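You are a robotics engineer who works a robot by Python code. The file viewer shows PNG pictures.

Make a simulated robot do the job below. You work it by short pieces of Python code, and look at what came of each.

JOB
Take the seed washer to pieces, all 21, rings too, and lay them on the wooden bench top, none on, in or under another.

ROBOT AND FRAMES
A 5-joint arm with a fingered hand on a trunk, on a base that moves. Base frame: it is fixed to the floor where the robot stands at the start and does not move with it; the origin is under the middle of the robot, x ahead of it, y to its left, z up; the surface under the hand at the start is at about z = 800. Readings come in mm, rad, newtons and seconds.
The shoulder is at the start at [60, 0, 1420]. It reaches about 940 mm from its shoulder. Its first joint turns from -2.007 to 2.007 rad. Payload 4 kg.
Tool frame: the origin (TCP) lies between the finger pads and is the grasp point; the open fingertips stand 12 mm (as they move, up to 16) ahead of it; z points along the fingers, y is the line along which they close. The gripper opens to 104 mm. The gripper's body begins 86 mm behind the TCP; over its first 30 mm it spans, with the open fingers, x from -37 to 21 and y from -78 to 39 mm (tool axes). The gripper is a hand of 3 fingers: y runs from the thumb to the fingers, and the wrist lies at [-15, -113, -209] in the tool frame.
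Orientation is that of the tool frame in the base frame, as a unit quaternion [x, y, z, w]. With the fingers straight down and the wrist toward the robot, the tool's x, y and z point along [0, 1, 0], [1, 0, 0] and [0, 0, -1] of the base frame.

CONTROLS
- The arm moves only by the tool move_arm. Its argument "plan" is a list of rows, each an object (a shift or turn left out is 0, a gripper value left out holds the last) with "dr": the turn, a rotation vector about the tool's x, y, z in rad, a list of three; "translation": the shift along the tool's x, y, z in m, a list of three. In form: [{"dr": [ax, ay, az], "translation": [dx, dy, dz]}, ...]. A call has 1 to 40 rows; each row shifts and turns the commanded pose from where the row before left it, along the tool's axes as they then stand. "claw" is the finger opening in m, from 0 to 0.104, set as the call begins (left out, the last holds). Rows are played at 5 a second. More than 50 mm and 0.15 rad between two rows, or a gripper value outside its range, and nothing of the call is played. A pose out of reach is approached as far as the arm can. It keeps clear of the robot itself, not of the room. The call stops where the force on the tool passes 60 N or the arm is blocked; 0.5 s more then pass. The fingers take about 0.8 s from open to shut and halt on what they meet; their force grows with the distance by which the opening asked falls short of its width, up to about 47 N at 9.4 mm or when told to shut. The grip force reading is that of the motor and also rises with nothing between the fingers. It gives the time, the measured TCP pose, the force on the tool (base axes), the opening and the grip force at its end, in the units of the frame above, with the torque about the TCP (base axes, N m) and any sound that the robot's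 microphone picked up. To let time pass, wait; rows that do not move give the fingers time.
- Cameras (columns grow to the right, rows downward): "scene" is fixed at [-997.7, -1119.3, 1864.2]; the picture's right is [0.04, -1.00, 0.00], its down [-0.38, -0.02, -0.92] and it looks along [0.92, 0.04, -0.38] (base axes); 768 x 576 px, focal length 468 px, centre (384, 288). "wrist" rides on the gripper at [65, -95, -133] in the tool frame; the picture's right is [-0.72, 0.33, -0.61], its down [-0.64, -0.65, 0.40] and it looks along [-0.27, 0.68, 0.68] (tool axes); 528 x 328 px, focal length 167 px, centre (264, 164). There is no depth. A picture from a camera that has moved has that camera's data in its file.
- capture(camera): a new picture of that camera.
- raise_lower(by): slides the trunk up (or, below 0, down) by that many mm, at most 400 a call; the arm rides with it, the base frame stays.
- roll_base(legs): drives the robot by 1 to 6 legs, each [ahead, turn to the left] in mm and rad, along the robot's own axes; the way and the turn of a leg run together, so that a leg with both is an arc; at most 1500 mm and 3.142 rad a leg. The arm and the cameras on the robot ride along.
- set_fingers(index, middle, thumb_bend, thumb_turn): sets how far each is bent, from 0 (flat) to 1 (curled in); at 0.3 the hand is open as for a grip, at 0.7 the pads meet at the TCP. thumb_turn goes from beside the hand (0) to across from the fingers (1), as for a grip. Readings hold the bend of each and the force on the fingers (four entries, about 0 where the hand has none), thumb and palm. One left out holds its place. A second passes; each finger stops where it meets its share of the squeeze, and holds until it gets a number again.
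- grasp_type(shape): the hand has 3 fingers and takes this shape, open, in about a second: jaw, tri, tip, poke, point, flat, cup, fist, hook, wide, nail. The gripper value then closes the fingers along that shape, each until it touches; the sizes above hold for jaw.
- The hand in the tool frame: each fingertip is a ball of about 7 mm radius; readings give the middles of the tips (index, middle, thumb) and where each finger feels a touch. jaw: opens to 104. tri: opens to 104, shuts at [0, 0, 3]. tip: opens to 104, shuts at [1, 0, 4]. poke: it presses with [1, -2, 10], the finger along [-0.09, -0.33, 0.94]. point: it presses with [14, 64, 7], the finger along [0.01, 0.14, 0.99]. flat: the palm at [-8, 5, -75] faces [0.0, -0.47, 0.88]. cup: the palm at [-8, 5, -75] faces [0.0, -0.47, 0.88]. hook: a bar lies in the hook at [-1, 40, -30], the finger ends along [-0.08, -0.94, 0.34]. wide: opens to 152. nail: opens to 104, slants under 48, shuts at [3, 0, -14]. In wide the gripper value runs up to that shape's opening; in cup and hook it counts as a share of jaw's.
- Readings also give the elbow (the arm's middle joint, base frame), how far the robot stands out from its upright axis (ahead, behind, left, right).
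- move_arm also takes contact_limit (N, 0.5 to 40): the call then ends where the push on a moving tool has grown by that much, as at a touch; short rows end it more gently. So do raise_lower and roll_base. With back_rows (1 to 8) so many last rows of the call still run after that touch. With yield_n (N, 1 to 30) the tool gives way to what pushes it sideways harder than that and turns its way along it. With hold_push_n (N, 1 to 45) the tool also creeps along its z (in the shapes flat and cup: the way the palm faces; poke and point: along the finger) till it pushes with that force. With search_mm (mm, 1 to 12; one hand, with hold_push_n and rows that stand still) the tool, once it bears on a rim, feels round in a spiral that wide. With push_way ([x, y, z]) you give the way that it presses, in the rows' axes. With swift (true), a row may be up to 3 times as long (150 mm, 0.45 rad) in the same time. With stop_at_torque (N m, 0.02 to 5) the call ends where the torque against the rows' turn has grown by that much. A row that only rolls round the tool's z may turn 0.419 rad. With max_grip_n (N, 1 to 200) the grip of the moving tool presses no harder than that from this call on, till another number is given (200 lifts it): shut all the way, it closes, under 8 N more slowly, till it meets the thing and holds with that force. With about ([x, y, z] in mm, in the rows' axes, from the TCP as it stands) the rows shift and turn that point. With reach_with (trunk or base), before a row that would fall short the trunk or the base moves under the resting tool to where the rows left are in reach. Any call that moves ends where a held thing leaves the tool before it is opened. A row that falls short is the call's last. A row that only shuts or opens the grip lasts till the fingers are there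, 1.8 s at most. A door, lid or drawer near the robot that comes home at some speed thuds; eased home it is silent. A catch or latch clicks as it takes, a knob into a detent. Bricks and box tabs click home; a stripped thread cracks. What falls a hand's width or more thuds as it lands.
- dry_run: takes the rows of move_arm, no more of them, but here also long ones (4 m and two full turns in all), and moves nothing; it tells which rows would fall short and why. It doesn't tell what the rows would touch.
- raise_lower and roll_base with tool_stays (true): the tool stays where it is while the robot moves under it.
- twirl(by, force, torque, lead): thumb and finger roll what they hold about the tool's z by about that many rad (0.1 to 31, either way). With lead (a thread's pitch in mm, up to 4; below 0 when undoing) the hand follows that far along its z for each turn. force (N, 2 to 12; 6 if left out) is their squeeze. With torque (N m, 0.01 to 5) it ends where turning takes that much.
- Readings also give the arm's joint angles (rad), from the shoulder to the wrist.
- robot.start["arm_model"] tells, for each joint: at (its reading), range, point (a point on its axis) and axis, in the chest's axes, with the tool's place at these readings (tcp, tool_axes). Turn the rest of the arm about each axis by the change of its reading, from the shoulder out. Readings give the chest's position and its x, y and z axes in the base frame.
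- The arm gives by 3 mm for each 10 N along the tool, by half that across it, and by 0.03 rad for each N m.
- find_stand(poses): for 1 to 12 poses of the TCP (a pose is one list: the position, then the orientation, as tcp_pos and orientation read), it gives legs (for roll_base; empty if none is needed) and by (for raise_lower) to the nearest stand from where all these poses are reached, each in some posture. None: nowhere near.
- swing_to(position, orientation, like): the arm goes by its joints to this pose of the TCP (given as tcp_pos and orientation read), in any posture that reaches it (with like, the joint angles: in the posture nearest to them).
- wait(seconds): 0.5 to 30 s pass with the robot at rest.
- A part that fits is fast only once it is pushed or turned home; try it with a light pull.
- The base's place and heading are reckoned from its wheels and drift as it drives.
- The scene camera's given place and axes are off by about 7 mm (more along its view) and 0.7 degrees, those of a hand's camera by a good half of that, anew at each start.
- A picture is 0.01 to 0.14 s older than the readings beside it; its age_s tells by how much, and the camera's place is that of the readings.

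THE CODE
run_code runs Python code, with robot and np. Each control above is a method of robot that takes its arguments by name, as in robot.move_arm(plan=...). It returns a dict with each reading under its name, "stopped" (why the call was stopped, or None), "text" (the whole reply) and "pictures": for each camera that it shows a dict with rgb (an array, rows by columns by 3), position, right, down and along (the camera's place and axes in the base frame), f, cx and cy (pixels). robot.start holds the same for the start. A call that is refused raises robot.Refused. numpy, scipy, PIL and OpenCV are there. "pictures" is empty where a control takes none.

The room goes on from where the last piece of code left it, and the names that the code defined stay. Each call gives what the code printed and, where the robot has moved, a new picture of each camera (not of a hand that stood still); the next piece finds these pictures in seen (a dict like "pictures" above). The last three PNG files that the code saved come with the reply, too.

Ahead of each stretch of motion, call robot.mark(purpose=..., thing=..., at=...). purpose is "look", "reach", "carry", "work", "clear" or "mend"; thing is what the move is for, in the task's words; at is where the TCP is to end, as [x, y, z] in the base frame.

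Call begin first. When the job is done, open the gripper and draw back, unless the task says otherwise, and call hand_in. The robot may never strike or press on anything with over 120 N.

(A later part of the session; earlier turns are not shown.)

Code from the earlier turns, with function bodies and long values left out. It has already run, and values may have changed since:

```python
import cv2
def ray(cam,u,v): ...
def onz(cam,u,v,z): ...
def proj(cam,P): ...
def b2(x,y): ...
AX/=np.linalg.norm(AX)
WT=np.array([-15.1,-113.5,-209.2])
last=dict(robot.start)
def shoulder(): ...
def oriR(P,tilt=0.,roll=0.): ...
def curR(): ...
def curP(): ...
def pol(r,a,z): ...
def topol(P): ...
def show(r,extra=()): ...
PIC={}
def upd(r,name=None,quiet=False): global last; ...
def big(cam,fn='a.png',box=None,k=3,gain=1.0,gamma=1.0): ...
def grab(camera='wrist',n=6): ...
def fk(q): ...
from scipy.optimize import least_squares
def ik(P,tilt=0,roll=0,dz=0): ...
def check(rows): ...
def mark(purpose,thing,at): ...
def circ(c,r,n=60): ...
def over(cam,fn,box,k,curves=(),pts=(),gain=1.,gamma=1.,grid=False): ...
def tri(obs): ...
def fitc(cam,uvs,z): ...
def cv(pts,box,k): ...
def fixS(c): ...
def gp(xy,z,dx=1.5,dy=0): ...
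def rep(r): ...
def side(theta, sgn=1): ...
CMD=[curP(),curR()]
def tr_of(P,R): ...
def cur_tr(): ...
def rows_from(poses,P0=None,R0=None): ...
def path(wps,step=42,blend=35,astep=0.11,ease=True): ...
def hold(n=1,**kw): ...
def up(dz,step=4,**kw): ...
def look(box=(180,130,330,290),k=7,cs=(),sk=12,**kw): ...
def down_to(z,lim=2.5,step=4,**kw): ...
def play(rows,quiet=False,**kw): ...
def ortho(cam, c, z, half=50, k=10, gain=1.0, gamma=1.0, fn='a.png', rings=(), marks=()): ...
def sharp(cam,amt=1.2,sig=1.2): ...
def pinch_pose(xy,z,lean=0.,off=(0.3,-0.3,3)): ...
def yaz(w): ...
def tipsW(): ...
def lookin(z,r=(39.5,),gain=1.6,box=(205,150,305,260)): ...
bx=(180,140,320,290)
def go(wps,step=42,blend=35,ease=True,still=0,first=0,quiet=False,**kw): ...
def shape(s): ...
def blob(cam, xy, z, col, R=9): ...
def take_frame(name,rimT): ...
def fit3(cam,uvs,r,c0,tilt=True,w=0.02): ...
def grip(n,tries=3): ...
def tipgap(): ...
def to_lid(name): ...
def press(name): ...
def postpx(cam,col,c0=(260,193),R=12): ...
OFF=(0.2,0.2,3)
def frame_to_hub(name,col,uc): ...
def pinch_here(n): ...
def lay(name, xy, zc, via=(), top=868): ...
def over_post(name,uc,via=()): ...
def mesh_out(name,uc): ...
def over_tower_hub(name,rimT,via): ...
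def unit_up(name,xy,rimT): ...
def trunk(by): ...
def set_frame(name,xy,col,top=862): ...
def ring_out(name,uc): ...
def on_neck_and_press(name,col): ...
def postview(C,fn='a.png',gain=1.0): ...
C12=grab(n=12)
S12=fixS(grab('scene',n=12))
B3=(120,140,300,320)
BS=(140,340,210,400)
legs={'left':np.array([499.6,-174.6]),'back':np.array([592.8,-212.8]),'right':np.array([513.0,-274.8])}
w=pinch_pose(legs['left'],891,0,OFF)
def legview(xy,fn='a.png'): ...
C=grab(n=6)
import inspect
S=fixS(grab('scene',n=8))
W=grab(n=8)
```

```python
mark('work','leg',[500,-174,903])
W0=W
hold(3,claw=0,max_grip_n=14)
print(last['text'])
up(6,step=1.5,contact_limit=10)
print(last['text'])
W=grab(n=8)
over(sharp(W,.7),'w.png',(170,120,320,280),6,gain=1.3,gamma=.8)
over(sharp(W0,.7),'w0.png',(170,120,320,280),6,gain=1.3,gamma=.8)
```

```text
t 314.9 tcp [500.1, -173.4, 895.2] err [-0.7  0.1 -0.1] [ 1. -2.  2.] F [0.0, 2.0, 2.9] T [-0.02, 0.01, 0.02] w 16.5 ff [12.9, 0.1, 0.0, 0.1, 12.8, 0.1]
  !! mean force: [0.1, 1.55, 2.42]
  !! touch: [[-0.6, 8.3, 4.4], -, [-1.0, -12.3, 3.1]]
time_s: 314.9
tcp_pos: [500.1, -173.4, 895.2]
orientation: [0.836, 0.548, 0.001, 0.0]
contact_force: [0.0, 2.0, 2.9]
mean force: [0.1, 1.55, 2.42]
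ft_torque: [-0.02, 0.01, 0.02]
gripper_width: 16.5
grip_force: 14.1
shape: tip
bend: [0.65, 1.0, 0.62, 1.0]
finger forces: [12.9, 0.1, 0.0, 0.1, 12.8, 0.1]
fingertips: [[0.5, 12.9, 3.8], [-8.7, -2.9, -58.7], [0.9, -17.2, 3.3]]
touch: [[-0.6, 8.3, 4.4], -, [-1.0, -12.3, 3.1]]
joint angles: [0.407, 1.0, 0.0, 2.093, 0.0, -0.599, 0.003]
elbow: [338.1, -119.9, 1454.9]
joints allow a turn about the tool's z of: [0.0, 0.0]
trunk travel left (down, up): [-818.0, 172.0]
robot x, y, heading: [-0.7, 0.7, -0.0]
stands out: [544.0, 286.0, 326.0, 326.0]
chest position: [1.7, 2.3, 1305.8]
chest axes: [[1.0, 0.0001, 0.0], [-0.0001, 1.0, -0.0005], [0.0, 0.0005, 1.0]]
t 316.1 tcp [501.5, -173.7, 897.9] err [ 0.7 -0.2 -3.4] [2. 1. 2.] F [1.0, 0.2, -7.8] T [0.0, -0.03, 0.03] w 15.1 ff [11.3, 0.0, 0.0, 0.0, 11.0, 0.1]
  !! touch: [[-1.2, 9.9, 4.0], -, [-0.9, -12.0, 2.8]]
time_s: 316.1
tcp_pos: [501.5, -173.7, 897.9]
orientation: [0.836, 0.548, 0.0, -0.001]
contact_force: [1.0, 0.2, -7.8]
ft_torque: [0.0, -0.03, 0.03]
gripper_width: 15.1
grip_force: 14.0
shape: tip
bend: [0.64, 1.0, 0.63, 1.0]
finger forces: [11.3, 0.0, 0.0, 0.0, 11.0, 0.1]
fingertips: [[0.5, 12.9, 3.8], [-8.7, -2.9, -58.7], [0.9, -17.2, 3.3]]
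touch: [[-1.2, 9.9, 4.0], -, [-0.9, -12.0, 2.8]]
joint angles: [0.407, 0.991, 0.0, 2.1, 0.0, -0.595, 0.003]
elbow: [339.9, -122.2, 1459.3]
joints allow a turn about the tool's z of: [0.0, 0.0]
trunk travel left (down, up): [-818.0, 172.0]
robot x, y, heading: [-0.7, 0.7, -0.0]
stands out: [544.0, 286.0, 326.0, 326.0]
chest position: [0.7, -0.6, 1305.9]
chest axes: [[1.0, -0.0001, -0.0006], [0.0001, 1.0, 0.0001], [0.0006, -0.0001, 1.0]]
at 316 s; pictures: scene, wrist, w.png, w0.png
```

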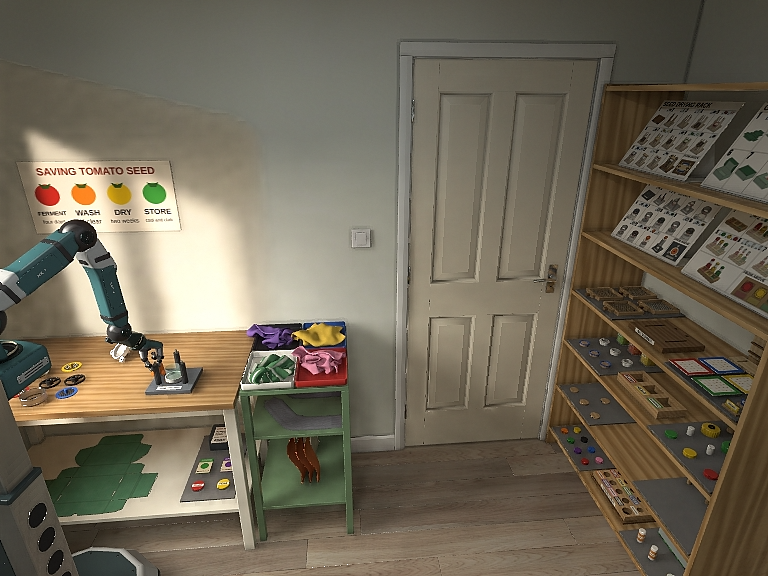

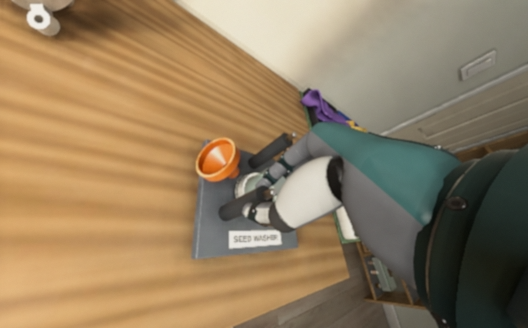

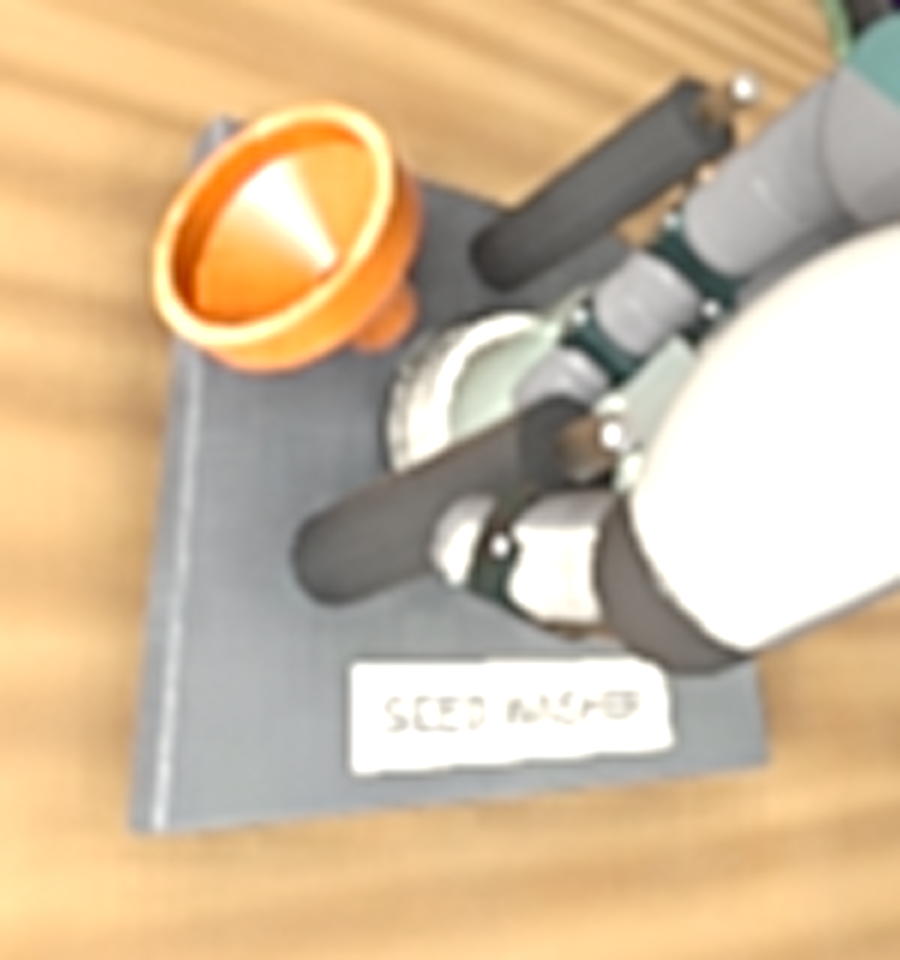

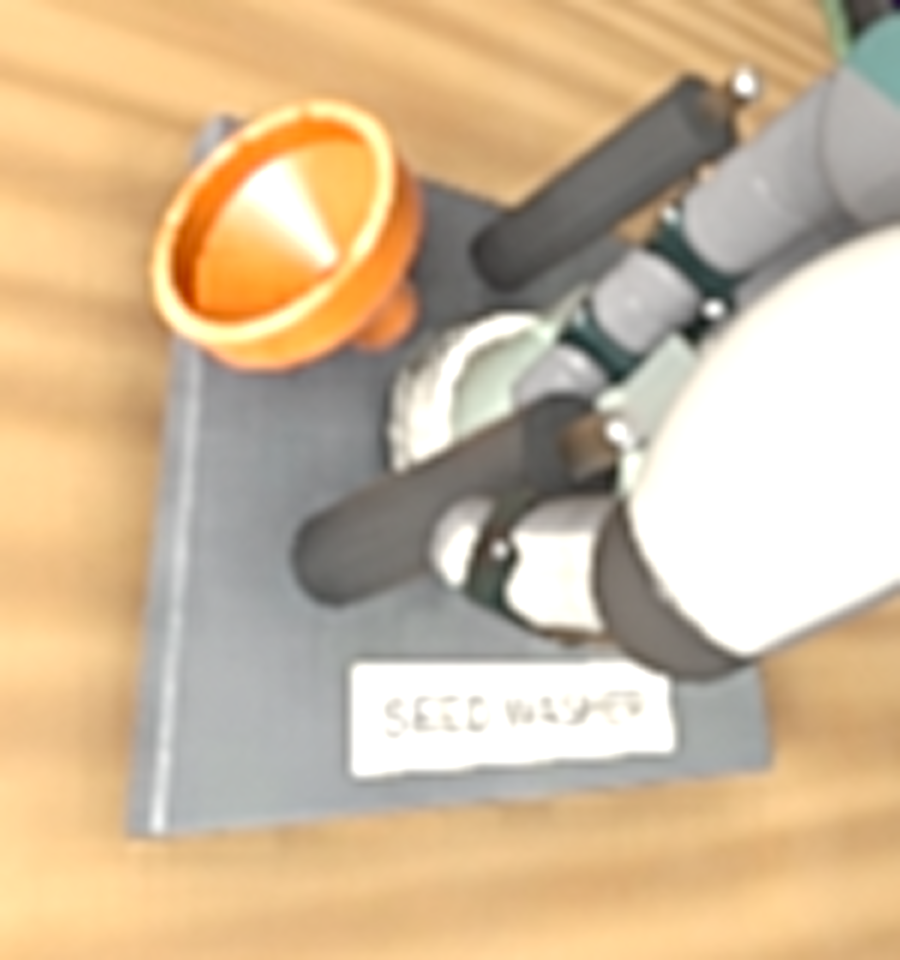

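```python
W0=W
up(4,step=1.5,contact_limit=10)
print(last['text'])
W=grab(n=8)
over(sharp(W,.7),'w.png',(170,120,320,280),6,gain=1.3,gamma=.8)
```

```text
t 317.1 tcp [500.9, -175.0, 901.8] err [ 0.1 -1.5 -3.5] [-1. -1. -0.] F [0.8, -0.9, -9.2] T [0.01, 0.0, -0.02] w 14.6 ff [11.5, 0.0, 0.0, 0.1, 9.7, 0.0]
  !! touch: [[-0.8, 10.5, 4.6], -, [-1.1, -11.3, 2.8]]
time_s: 317.1
tcp_pos: [500.9, -175.0, 901.8]
orientation: [0.836, 0.548, 0.001, 0.0]
contact_force: [0.8, -0.9, -9.2]
ft_torque: [0.01, 0.0, -0.02]
gripper_width: 14.6
grip_force: 14.2
shape: tip
bend: [0.64, 1.0, 0.63, 1.0]
finger forces: [11.5, 0.0, 0.0, 0.1, 9.7, 0.0]
fingertips: [[-0.1, 14.0, 3.9], [-8.7, -2.9, -58.7], [-1.1, -16.4, 2.1]]
touch: [[-0.8, 10.5, 4.6], -, [-1.1, -11.3, 2.8]]
joint angles: [0.407, 0.981, 0.0, 2.105, 0.0, -0.59, 0.003]
elbow: [337.4, -119.9, 1462.3]
joints allow a turn about the tool's z of: [0.0, 0.0]
trunk travel left (down, up): [-818.0, 172.0]
robot x, y, heading: [-0.7, 0.7, -0.0]
stands out: [544.0, 286.0, 326.0, 326.0]
chest position: [0.9, -0.9, 1306.0]
chest axes: [[1.0, -0.0002, -0.0008], [0.0002, 1.0, 0.0004], [0.0008, -0.0004, 1.0]]
at 317 s; pictures: scene, wrist, w.png
```

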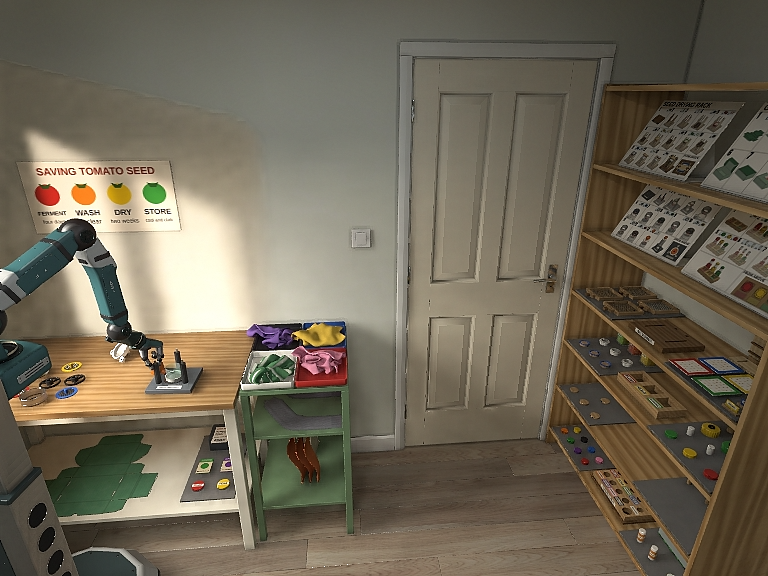

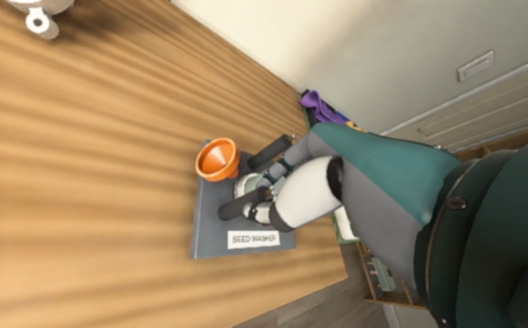

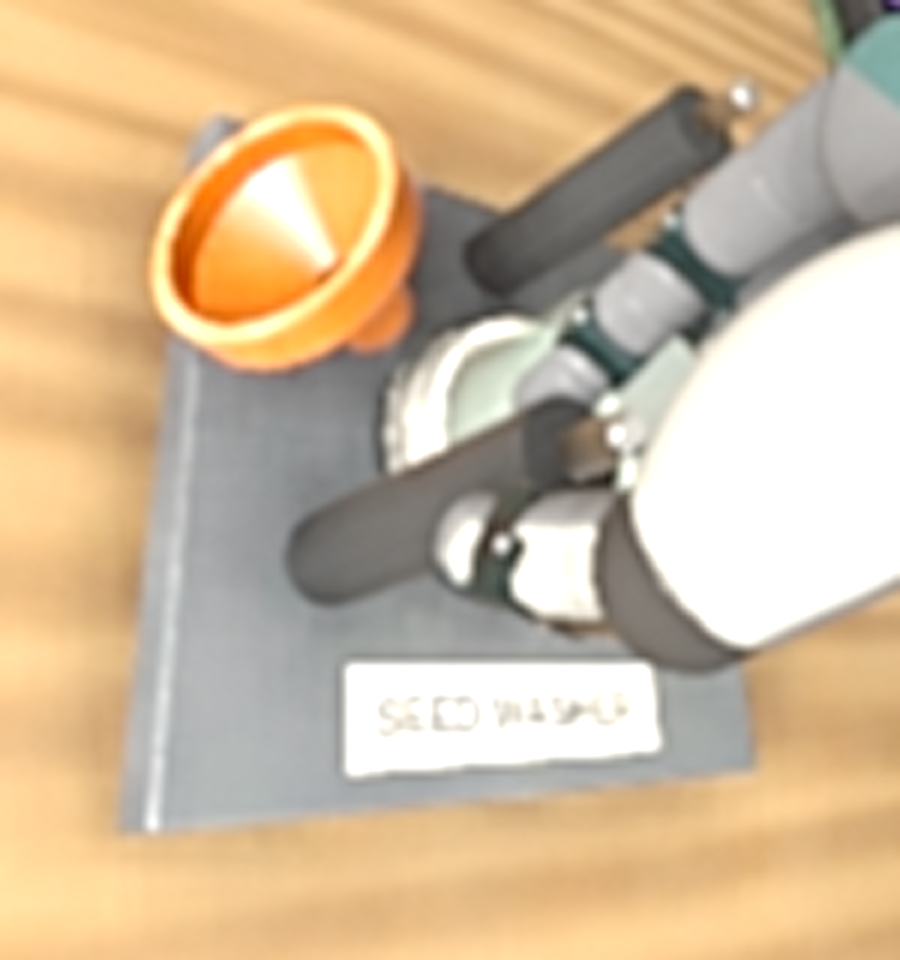

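```python
def orth(cam,c,z,half,k):
    n=int(2*half*k);i,j=np.mgrid[0:n,0:n]
    P=np.stack([c[0]+half-(i+.5)/k,c[1]+half-(j+.5)/k,np.full(i.shape,z,float)],-1)
    uv=(proj(cam,P)-0.5).astype(np.float32)
    return cv2.remap(cam['rgb'].astype(np.float32),uv[...,0],uv[...,1],cv2.INTER_CUBIC)
def shift(A,B,c,z,half=12,k=4):
    a=orth(A,c,z,half,k).mean(2);b=orth(B,c,z,half,k).mean(2)
    M=np.eye(2,3,dtype=np.float32)
    try:
        cc,M=cv2.findTransformECC(a,b,M,cv2.MOTION_TRANSLATION,(3,200,1e-6));return np.round([-M[1,2]/k,-M[0,2]/k,cc],2)
    except Exception as e: return None
print(W0['position'],W['position'])
for nm,c,z in [('FL',(447,-146),816),('FR',(470,-314),816),('BL',(605,-124),816),('label',(470,-190),816),('legbase',(499.6,-174.6),818),('backleg',(592.8,-212.8),818),('pin',(592.8,-212.8),914),('lug',(660,60),830),('benchcorner',(420,-485),800)]:
    print(nm,shift(W0,W,c,z,half=18))
over(sharp(grab(n=24),.8),'w.png',(210,125,300,230),10,gain=2.2,gamma=.9)
```

```text
[ 439.9  -77.6 1031.5] [ 439.8  -77.4 1033.6]
FL [-0.43  1.41  0.96]
FR [-0.77  5.01  0.99]
BL [0.07 1.08 0.88]
label [0.31 1.12 1.  ]
legbase [0.38 0.95 0.99]
backleg [-0.29  1.13  0.99]
pin [-0.13 -0.52  0.99]
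lug [-2.4   0.63  1.  ]
benchcorner [-0.46  6.26  1.  ]
at 317 s; pictures: w.png
```

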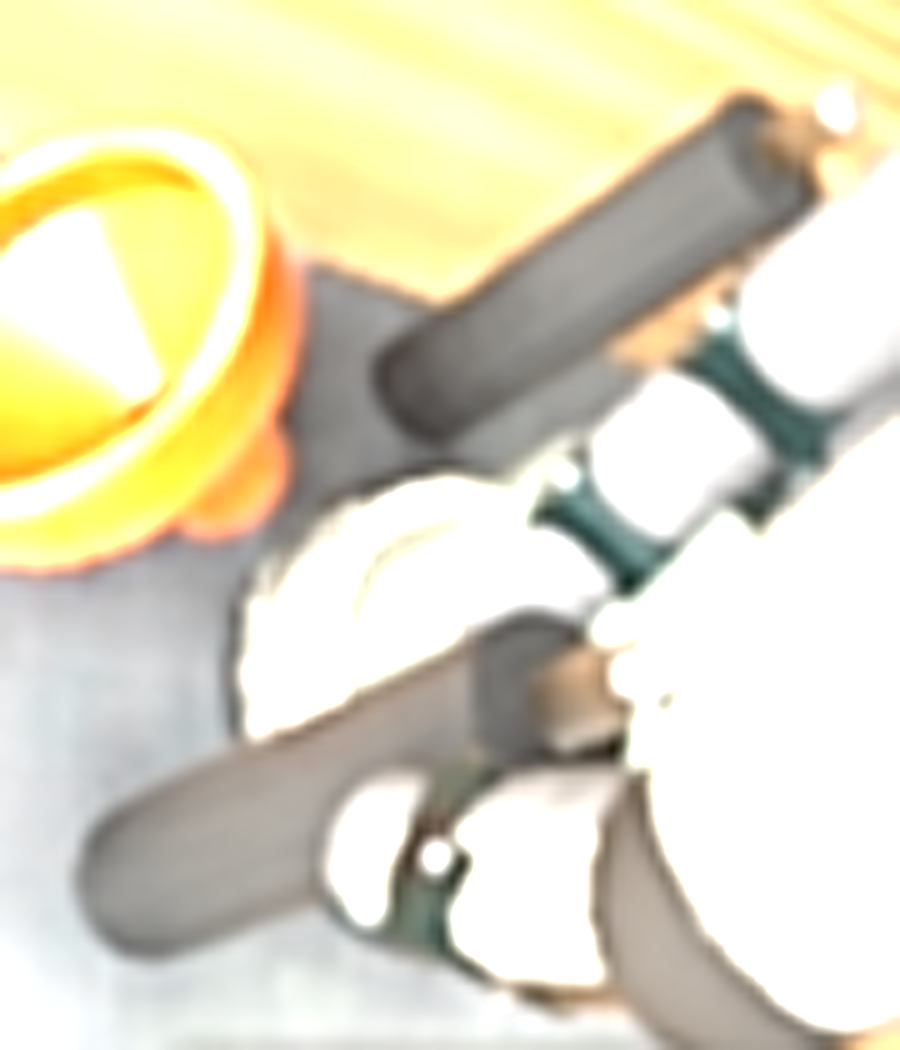

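```python
mark('work','leg',[500,-174,896])
up(-8.5,step=2.5,still=1)
print(last['contact_force'])
r=robot.twirl(by=-6.3,force=8,torque=0.15,lead=-1.25)
print(r['text'])
```

```text
t 318.2 tcp [501.5, -172.3, 897.4] err [0.7 1.2 0.6] [-0. -2.  1.] F [-1.6, 3.3, -0.2] T [0.02, 0.02, 0.02] w 14.7 ff [11.5, 0.0, 0.1, 0.0, 13.9, 0.0]
  !! touch: [[-1.4, 8.9, 4.0], -, [-1.0, -11.3, 2.7]]
[-1.6, 3.3, -0.2]
time_s: 320.8
tcp_pos: [501.3, -172.1, 897.3]
orientation: [0.836, 0.549, 0.002, -0.001]
contact_force: [-0.4, 0.7, 0.6]
mean force: [0.74, 1.14, 0.96]
ft_torque: [0.01, 0.0, -0.02]
gripper_width: 16.1
grip_force: 3.5
shape: tip
bend: [0.64, 0.98, 0.62, 1.0]
finger forces: [3.8, 0.1, 0.0, 0.1, 3.6, 0.1]
fingertips: [[1.5, 13.8, 5.1], [-7.9, -3.2, -55.6], [1.0, -17.8, 3.0]]
touch: [[-1.0, 9.0, 4.5], -, [-0.9, -12.5, 3.3]]
joint angles: [0.405, 0.997, 0.0, 2.096, 0.0, -0.597, 0.005]
elbow: [339.1, -120.5, 1461.5]
trunk travel left (down, up): [-818.0, 172.0]
robot x, y, heading: [-0.7, 0.7, -0.0]
stands out: [544.0, 286.0, 326.0, 326.0]
chest position: [-0.3, 0.7, 1305.0]
chest axes: [[1.0, 0.0, 0.0], [0.0, 1.0, -0.0001], [0.0, 0.0001, 1.0]]
fingers rolled: 0.0
strokes: 0
stopped: the wrist has no room to roll
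at 321 s; pictures: scene, wrist
```

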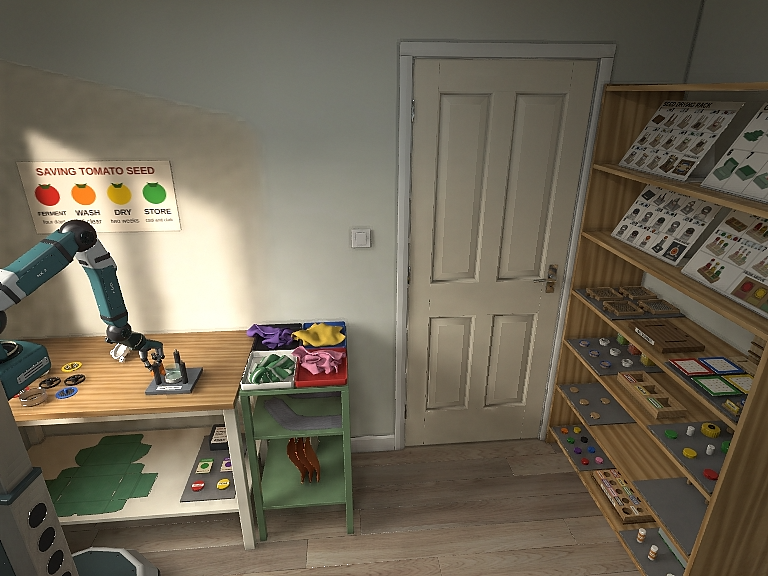

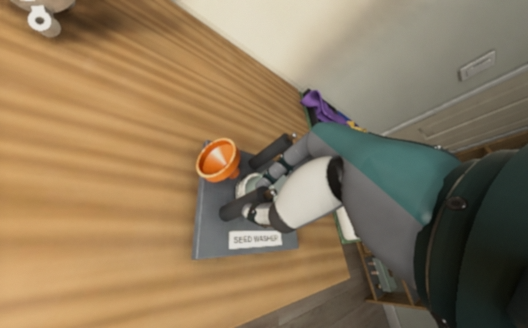

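```python
try:
    r=robot.twirl(by=-1.5,force=10)
    print(r['text'])
except robot.Refused as e: print('refused',e)
```

```text
time_s: 325.8
tcp_pos: [501.1, -172.2, 896.9]
orientation: [0.836, 0.549, 0.002, -0.001]
contact_force: [1.2, -0.2, 0.2]
ft_torque: [0.01, -0.02, 0.02]
gripper_width: 22.0
grip_force: 0.2
shape: tip
bend: [0.61, 0.93, 0.64, 1.0]
finger forces: [0.1, 0.0, 0.0, 0.0, 0.0, 0.0]
fingertips: [[6.2, 17.8, 4.4], [-8.2, -3.5, -48.3], [-6.1, -19.7, 3.0]]
joint angles: [0.403, 0.997, 0.0, 2.098, 0.0, -0.599, 0.007]
elbow: [342.3, -120.6, 1459.6]
trunk travel left (down, up): [-818.0, 172.0]
robot x, y, heading: [-0.7, 0.7, -0.0]
stands out: [547.0, 286.0, 326.0, 326.0]
chest position: [0.6, 0.7, 1305.3]
chest axes: [[1.0, -0.0004, -0.0001], [0.0004, 1.0, 0.0001], [0.0001, -0.0001, 1.0]]
fingers rolled: -0.873
strokes: 2
stopped: it turns too hard, or the strokes slip, at about 0.12 N m
at 326 s; pictures: scene, wrist
```

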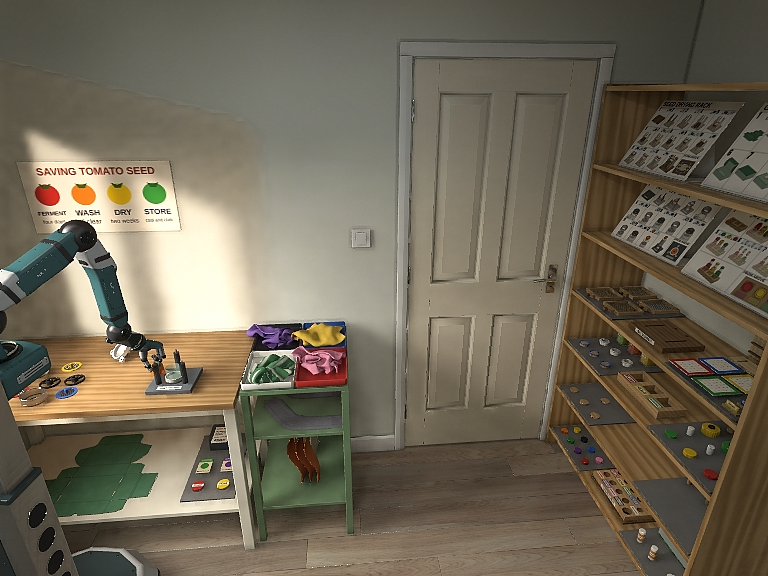

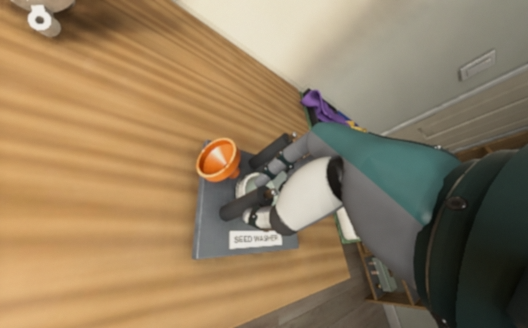

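```python
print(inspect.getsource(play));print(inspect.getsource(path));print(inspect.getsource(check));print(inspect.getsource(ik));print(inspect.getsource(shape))
print(AX,WT,legs)
for L in legs:
  print(L)
  for lean in (-60,-45,-30,0,30,40,50,60,70):
    t=side(np.radians(abs(lean)),1 if lean>=0 else -1) if lean else np.zeros(2)
    P=np.array([L[0],L[1],835.]);R=oriR(P,*t)
    print('  ',lean,np.round(t,2),'az y',round(np.degrees(np.arctan2(R[1,1],R[0,1])),1),'wrist',np.round(P+R@WT),ik(P,*t))
C=np.array([(447,-146),(470,-314),(628,-292),(605,-124)],float)
for L in legs:
    print([round(float(abs(np.cross(C[(i+1)%4]-C[i],np.array(L[:2])-C[i]))/np.linalg.norm(C[(i+1)%4]-C[i]))) for i in range(4)],'front right back left')
```

```text
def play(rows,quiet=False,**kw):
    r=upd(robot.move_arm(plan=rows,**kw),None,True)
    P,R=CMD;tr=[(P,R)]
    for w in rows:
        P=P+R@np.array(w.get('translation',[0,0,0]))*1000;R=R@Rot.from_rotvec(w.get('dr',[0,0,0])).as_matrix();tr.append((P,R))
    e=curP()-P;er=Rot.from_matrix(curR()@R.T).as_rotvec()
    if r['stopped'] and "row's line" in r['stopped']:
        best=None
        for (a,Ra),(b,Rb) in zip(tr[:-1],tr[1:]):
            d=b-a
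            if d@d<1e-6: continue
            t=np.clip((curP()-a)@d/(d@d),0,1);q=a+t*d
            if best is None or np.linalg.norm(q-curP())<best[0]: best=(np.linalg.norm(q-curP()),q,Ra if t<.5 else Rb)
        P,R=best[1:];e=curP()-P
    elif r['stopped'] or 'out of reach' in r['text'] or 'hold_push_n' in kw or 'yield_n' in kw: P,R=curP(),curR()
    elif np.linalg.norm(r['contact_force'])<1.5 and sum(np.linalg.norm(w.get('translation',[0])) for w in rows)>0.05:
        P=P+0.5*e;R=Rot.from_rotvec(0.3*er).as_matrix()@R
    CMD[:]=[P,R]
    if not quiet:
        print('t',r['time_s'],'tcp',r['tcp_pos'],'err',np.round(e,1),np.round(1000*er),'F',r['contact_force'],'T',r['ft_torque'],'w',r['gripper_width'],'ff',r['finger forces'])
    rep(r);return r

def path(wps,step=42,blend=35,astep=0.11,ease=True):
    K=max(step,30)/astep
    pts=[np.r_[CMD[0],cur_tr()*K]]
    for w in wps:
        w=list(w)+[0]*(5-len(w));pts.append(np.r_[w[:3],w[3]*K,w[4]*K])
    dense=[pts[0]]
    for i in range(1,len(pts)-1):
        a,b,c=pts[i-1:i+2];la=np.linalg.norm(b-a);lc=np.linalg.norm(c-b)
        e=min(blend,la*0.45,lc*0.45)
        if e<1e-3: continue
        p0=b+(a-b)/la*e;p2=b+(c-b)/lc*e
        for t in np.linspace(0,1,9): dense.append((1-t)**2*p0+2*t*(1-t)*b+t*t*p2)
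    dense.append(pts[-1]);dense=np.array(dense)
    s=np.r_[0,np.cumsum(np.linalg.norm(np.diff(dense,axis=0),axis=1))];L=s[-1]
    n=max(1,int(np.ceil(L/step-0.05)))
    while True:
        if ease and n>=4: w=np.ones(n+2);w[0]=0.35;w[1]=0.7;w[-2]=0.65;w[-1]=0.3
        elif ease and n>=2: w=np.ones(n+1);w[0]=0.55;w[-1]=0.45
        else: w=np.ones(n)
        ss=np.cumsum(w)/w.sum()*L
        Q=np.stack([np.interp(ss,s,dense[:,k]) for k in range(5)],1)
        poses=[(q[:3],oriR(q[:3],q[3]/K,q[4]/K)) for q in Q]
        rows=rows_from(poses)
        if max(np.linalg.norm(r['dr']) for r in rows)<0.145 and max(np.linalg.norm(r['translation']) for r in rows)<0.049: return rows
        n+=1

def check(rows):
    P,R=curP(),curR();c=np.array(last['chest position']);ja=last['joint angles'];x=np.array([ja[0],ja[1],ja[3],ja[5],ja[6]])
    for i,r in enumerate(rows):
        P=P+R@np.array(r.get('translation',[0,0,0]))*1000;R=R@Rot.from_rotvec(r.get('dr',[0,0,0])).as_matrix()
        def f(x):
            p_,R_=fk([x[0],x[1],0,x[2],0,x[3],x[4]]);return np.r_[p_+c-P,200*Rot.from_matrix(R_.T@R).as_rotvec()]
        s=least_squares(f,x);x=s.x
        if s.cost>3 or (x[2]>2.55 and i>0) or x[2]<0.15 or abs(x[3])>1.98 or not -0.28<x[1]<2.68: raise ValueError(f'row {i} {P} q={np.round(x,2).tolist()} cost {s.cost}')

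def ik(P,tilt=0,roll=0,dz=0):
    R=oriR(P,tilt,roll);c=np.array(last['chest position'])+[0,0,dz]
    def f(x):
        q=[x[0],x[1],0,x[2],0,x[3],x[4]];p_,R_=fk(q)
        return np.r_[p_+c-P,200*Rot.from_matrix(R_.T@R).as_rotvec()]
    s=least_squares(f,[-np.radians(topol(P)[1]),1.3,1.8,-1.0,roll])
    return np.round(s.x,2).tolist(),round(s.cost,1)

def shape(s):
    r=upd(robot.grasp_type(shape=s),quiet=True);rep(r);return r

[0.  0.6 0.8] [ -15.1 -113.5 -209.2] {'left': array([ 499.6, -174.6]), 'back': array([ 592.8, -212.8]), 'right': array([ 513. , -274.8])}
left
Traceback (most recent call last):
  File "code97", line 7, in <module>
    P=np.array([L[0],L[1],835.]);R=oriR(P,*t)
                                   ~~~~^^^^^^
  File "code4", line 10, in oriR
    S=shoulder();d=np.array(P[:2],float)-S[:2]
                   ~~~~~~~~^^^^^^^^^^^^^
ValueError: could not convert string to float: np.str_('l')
at 326 s; pictures: none, as the robot has not moved
```

```python
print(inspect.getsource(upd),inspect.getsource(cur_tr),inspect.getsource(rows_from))
for nm,L in legs.items():
  print(nm,L)
  for lean in (-60,-45,-30,0,30,40,50,60,70):
    t=side(np.radians(abs(lean)),1 if lean>=0 else -1) if lean else np.zeros(2)
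    P=np.array([L[0],L[1],835.]);R=oriR(P,*t)
    print('  ',lean,np.round(t,2),'az y',round(np.degrees(np.arctan2(R[1,1],R[0,1])),1),'wrist',np.round(P+R@WT),ik(P,*t))
CP=np.array([(447,-146),(470,-314),(628,-292),(605,-124)],float)
def edges(L,C=CP):
    o=[]
    for i in range(4):
        d=C[(i+1)%4]-C[i];d/=np.linalg.norm(d);v=np.array(L[:2])-C[i];o.append(round(d[0]*v[1]-d[1]*v[0]))
    return o
for nm,L in legs.items(): print(nm,edges(L),'front right back left')
```

```text
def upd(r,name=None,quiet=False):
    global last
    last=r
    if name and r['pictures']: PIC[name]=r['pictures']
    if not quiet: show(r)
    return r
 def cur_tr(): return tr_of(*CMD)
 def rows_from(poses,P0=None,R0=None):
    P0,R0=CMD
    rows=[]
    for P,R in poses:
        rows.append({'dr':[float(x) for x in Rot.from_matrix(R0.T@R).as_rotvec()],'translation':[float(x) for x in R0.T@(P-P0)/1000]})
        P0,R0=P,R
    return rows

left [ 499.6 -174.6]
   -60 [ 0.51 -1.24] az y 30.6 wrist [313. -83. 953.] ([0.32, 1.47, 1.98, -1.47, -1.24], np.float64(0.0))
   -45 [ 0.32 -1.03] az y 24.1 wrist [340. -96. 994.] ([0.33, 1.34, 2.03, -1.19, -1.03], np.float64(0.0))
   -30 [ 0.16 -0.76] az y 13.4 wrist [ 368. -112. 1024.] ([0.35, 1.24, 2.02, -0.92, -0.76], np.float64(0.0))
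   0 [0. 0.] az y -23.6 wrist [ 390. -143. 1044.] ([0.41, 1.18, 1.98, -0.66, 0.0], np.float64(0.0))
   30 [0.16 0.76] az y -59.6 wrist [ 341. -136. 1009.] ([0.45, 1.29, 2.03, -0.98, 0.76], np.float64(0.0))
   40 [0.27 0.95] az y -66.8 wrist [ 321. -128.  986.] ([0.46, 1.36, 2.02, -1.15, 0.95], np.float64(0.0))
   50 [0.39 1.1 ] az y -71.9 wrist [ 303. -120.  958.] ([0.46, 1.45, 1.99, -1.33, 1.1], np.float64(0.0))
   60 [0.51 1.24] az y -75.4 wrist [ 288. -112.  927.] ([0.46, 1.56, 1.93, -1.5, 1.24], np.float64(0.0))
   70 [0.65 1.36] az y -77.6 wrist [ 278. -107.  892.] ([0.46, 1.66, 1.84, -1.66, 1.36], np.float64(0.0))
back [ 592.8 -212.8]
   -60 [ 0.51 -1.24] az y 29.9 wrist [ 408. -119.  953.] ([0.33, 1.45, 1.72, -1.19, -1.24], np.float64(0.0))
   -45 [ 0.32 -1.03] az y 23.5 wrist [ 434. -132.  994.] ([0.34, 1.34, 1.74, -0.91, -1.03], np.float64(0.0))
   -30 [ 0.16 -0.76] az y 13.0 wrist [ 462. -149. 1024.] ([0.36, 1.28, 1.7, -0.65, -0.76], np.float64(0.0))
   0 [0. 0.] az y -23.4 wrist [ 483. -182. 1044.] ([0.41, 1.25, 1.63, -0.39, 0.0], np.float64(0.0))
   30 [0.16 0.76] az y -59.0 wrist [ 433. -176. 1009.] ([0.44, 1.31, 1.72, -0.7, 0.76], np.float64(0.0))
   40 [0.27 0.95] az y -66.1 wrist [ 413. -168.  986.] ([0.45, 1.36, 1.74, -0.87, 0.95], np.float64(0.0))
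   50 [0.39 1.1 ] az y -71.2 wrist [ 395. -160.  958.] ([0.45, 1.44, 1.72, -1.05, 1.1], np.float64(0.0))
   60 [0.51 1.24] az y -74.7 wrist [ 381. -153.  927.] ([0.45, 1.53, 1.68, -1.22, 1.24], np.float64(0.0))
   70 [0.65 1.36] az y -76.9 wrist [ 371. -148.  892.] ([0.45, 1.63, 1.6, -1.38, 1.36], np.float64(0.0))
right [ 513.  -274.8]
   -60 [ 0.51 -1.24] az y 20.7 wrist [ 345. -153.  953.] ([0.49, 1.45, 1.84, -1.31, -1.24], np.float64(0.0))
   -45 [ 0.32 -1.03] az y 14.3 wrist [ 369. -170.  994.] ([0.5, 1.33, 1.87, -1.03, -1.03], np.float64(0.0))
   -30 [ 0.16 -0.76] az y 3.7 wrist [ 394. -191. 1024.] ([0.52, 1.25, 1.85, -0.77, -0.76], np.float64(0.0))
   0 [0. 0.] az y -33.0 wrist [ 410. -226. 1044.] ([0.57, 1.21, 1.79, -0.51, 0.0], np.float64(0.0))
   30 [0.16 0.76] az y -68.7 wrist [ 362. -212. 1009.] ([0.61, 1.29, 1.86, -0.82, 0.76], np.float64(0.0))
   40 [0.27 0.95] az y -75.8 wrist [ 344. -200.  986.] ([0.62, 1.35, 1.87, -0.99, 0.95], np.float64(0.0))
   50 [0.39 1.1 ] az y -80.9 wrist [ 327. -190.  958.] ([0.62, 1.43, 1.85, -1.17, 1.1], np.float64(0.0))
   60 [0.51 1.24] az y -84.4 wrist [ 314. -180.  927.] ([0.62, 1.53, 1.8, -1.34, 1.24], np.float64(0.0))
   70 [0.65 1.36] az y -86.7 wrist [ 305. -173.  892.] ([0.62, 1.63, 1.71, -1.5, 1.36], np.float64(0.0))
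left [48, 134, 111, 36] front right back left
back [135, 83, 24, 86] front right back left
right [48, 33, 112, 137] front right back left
at 326 s; pictures: none, as the robot has not moved
```

```python
r=upd(robot.wait(seconds=0.5),quiet=True);CMD[:]=[curP(),curR()]
W=grab(n=16);S=fixS(grab('scene',n=8))
over(sharp(W,.7),'w.png',(185,125,255,195),14,gain=1.0,gamma=1.)
over(sharp(S,.3),'s.png',(135,340,215,400),12,gain=1.5,gamma=.8)
print([k for k in PIC.keys()])
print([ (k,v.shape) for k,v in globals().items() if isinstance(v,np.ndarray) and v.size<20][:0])
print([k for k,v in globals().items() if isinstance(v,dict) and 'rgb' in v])
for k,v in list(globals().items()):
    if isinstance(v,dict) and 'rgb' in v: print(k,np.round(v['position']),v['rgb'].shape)
```

```text
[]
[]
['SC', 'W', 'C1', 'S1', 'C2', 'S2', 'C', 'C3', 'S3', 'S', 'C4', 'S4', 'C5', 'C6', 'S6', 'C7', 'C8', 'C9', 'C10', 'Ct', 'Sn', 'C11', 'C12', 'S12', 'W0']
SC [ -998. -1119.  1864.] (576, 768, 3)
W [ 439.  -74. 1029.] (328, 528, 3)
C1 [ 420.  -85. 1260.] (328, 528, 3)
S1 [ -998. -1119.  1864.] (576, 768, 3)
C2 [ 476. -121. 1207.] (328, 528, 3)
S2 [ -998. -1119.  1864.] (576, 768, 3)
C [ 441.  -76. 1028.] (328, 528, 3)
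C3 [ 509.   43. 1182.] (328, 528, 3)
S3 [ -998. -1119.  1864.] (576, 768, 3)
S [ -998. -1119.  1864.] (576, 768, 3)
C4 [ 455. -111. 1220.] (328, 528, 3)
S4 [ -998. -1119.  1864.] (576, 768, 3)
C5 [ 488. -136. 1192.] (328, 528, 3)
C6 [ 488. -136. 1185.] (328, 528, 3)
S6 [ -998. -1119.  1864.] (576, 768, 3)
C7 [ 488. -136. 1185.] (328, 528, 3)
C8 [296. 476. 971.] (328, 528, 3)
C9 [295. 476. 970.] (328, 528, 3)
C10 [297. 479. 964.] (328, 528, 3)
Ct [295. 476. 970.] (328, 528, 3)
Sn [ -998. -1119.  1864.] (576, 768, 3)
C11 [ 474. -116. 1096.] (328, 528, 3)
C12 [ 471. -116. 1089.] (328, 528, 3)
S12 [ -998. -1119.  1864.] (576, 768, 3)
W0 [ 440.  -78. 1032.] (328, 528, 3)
at 326 s; pictures: scene, wrist, w.png, s.png
```

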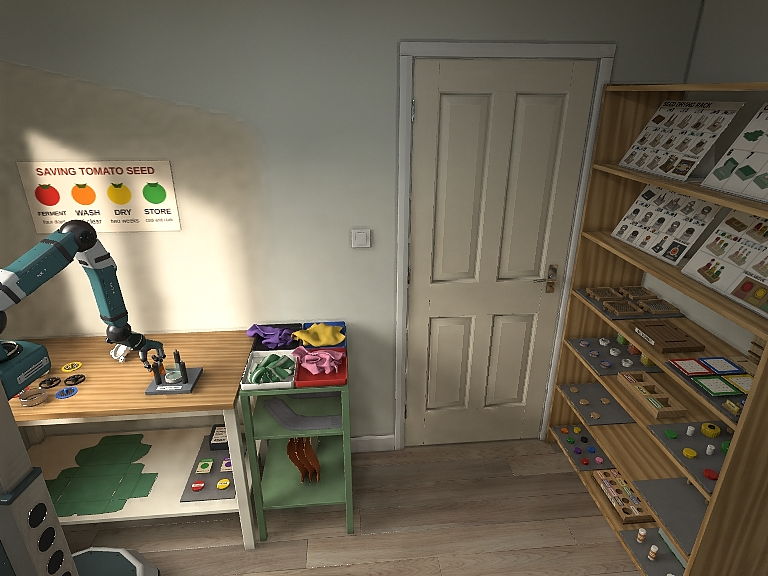

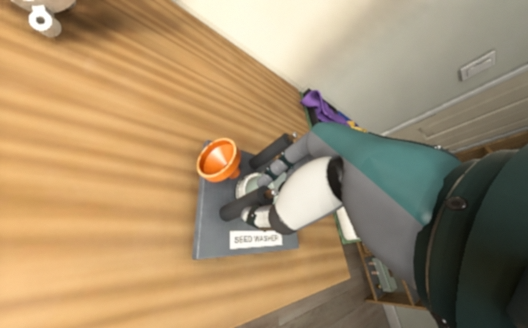

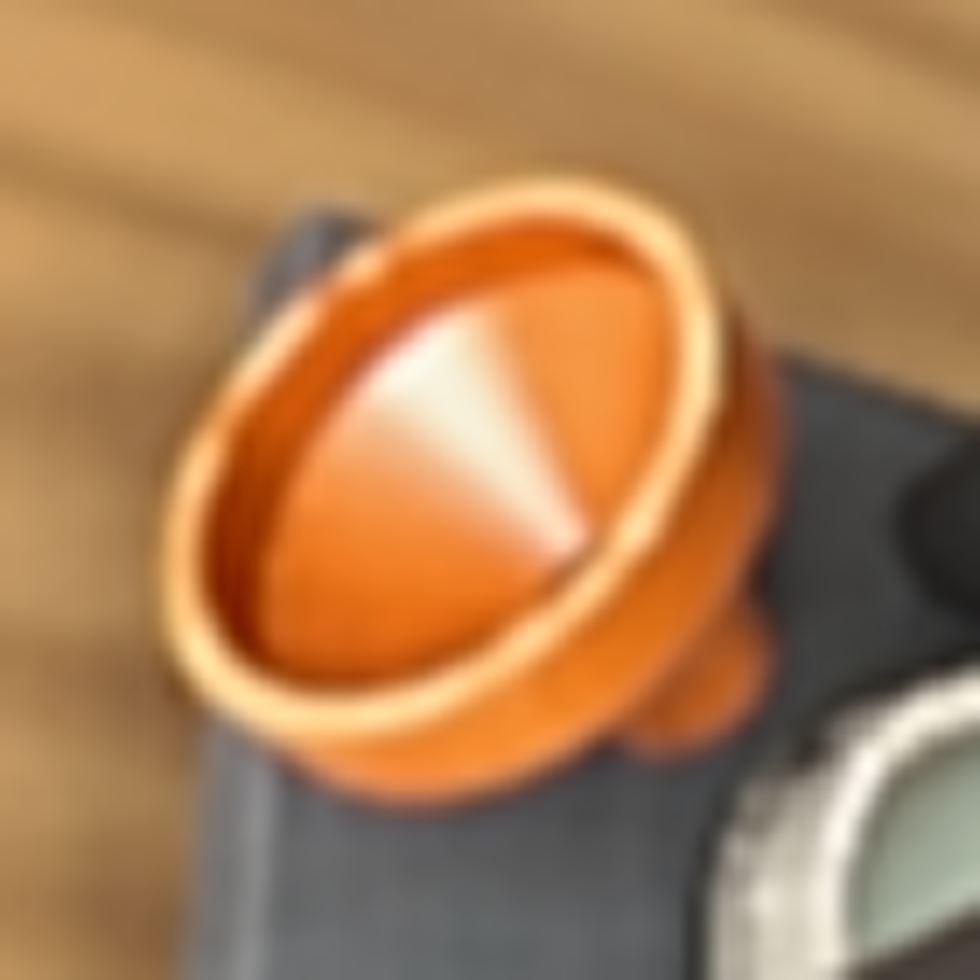

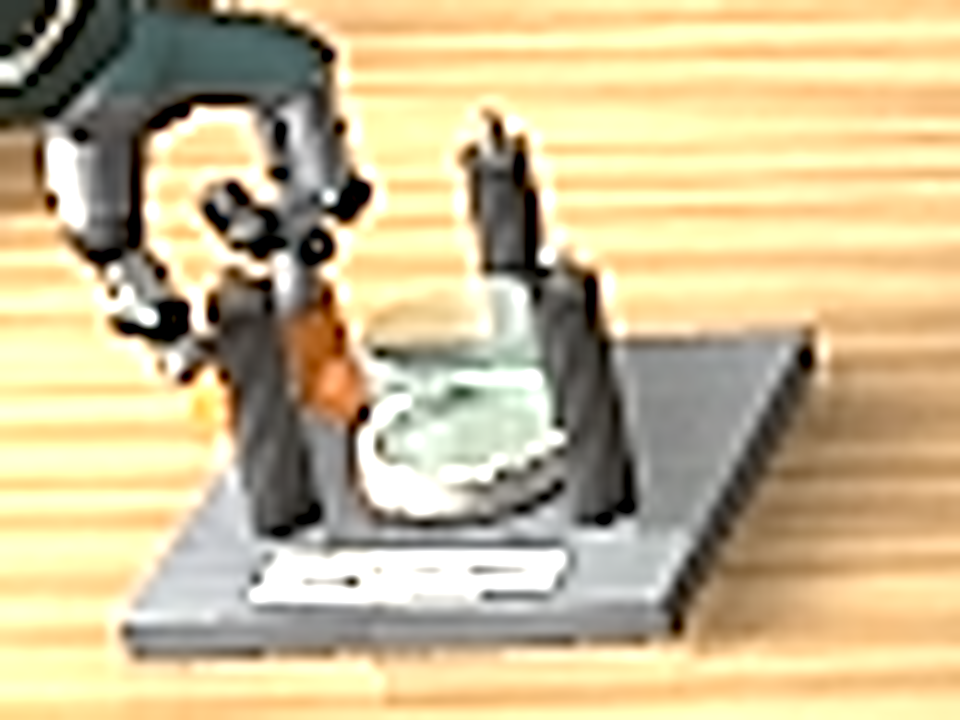

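```python
def circ3(c,n,r,N=240):
    n=n/np.linalg.norm(n);a=np.cross(n,[0,0,1.]);a=a/np.linalg.norm(a) if np.linalg.norm(a)>1e-6 else np.array([1.,0,0]);b=np.cross(n,a);t=np.linspace(0,2*np.pi,N)[:,None]
    return c+r*(np.cos(t)*a+np.sin(t)*b)
def dcur(cam,cur,pts):
    uv=proj(cam,cur);o=[]
    for p in pts:
        i=np.argmin(np.linalg.norm(uv[:-1]-p,axis=1));d=uv[i+1]-uv[i-1 if i else -2];d/=np.linalg.norm(d);v=p-uv[i];o.append(d[0]*v[1]-d[1]*v[0])
    return np.array(o)
Z=lambda L:np.array(L)/14+[185,125]
po=Z([(545,175),(620,187),(690,245),(722,340),(712,430),(665,530),(590,610),(500,680),(400,730),(320,740),(240,722),(175,660),(160,570),(175,490),(230,375),(300,300),(390,230),(470,187)])
pb=Z([(785,410),(770,500),(720,600),(640,695),(560,760),(480,795),(420,803),(350,790)])
ps=Z([(770,660),(745,720),(680,752),(645,742)])
def fm(x):
    c=x[:3];az,el,R,h,Ls,rs=x[3:];n=np.array([np.cos(el)*np.cos(az),np.cos(el)*np.sin(az),np.sin(el)])
    return n,[circ3(c,n,R),circ3(c-h*n,n,R),circ3(c-Ls*n,n,rs)]
def f(x):
    n,cs=fm(x);return np.r_[dcur(W,cs[0],po),dcur(W,cs[1],pb),dcur(W,cs[2],ps),cs[1][:,2].min()-816,cs[2][:,2].min()-816,0.05*(x[8]-8)]
s=least_squares(f,[562,-138,848,1.7,.5,30,12,45,8]);FX=s.x;print(np.round(FX,2),s.cost,np.degrees(FX[3:5]))
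n,cs=fm(FX);bc=FX[:3]-FX[6]/2*n;print('band centre',bc,n)
over(sharp(W,.7),'w.png',(185,125,255,195),14,curves=cs)
b=(proj(C12,bc)-30).astype(int);over(sharp(C12,.7),'w2.png',(b[0],b[1],b[0]+60,b[1]+60),14,curves=cs)
over(sharp(S12,.3),'s.png',(135,340,215,400),12,gain=1.5,gamma=.8,curves=cs)
```

```text
[ 559.17 -133.11  848.26    1.57    0.53   30.47   11.9    48.39    8.93] 0.7519596507305549 [89.68 30.46]
band centre [ 559.14 -138.24  845.24] [0.   0.86 0.51]
at 326 s; pictures: w.png, w2.png, s.png
```

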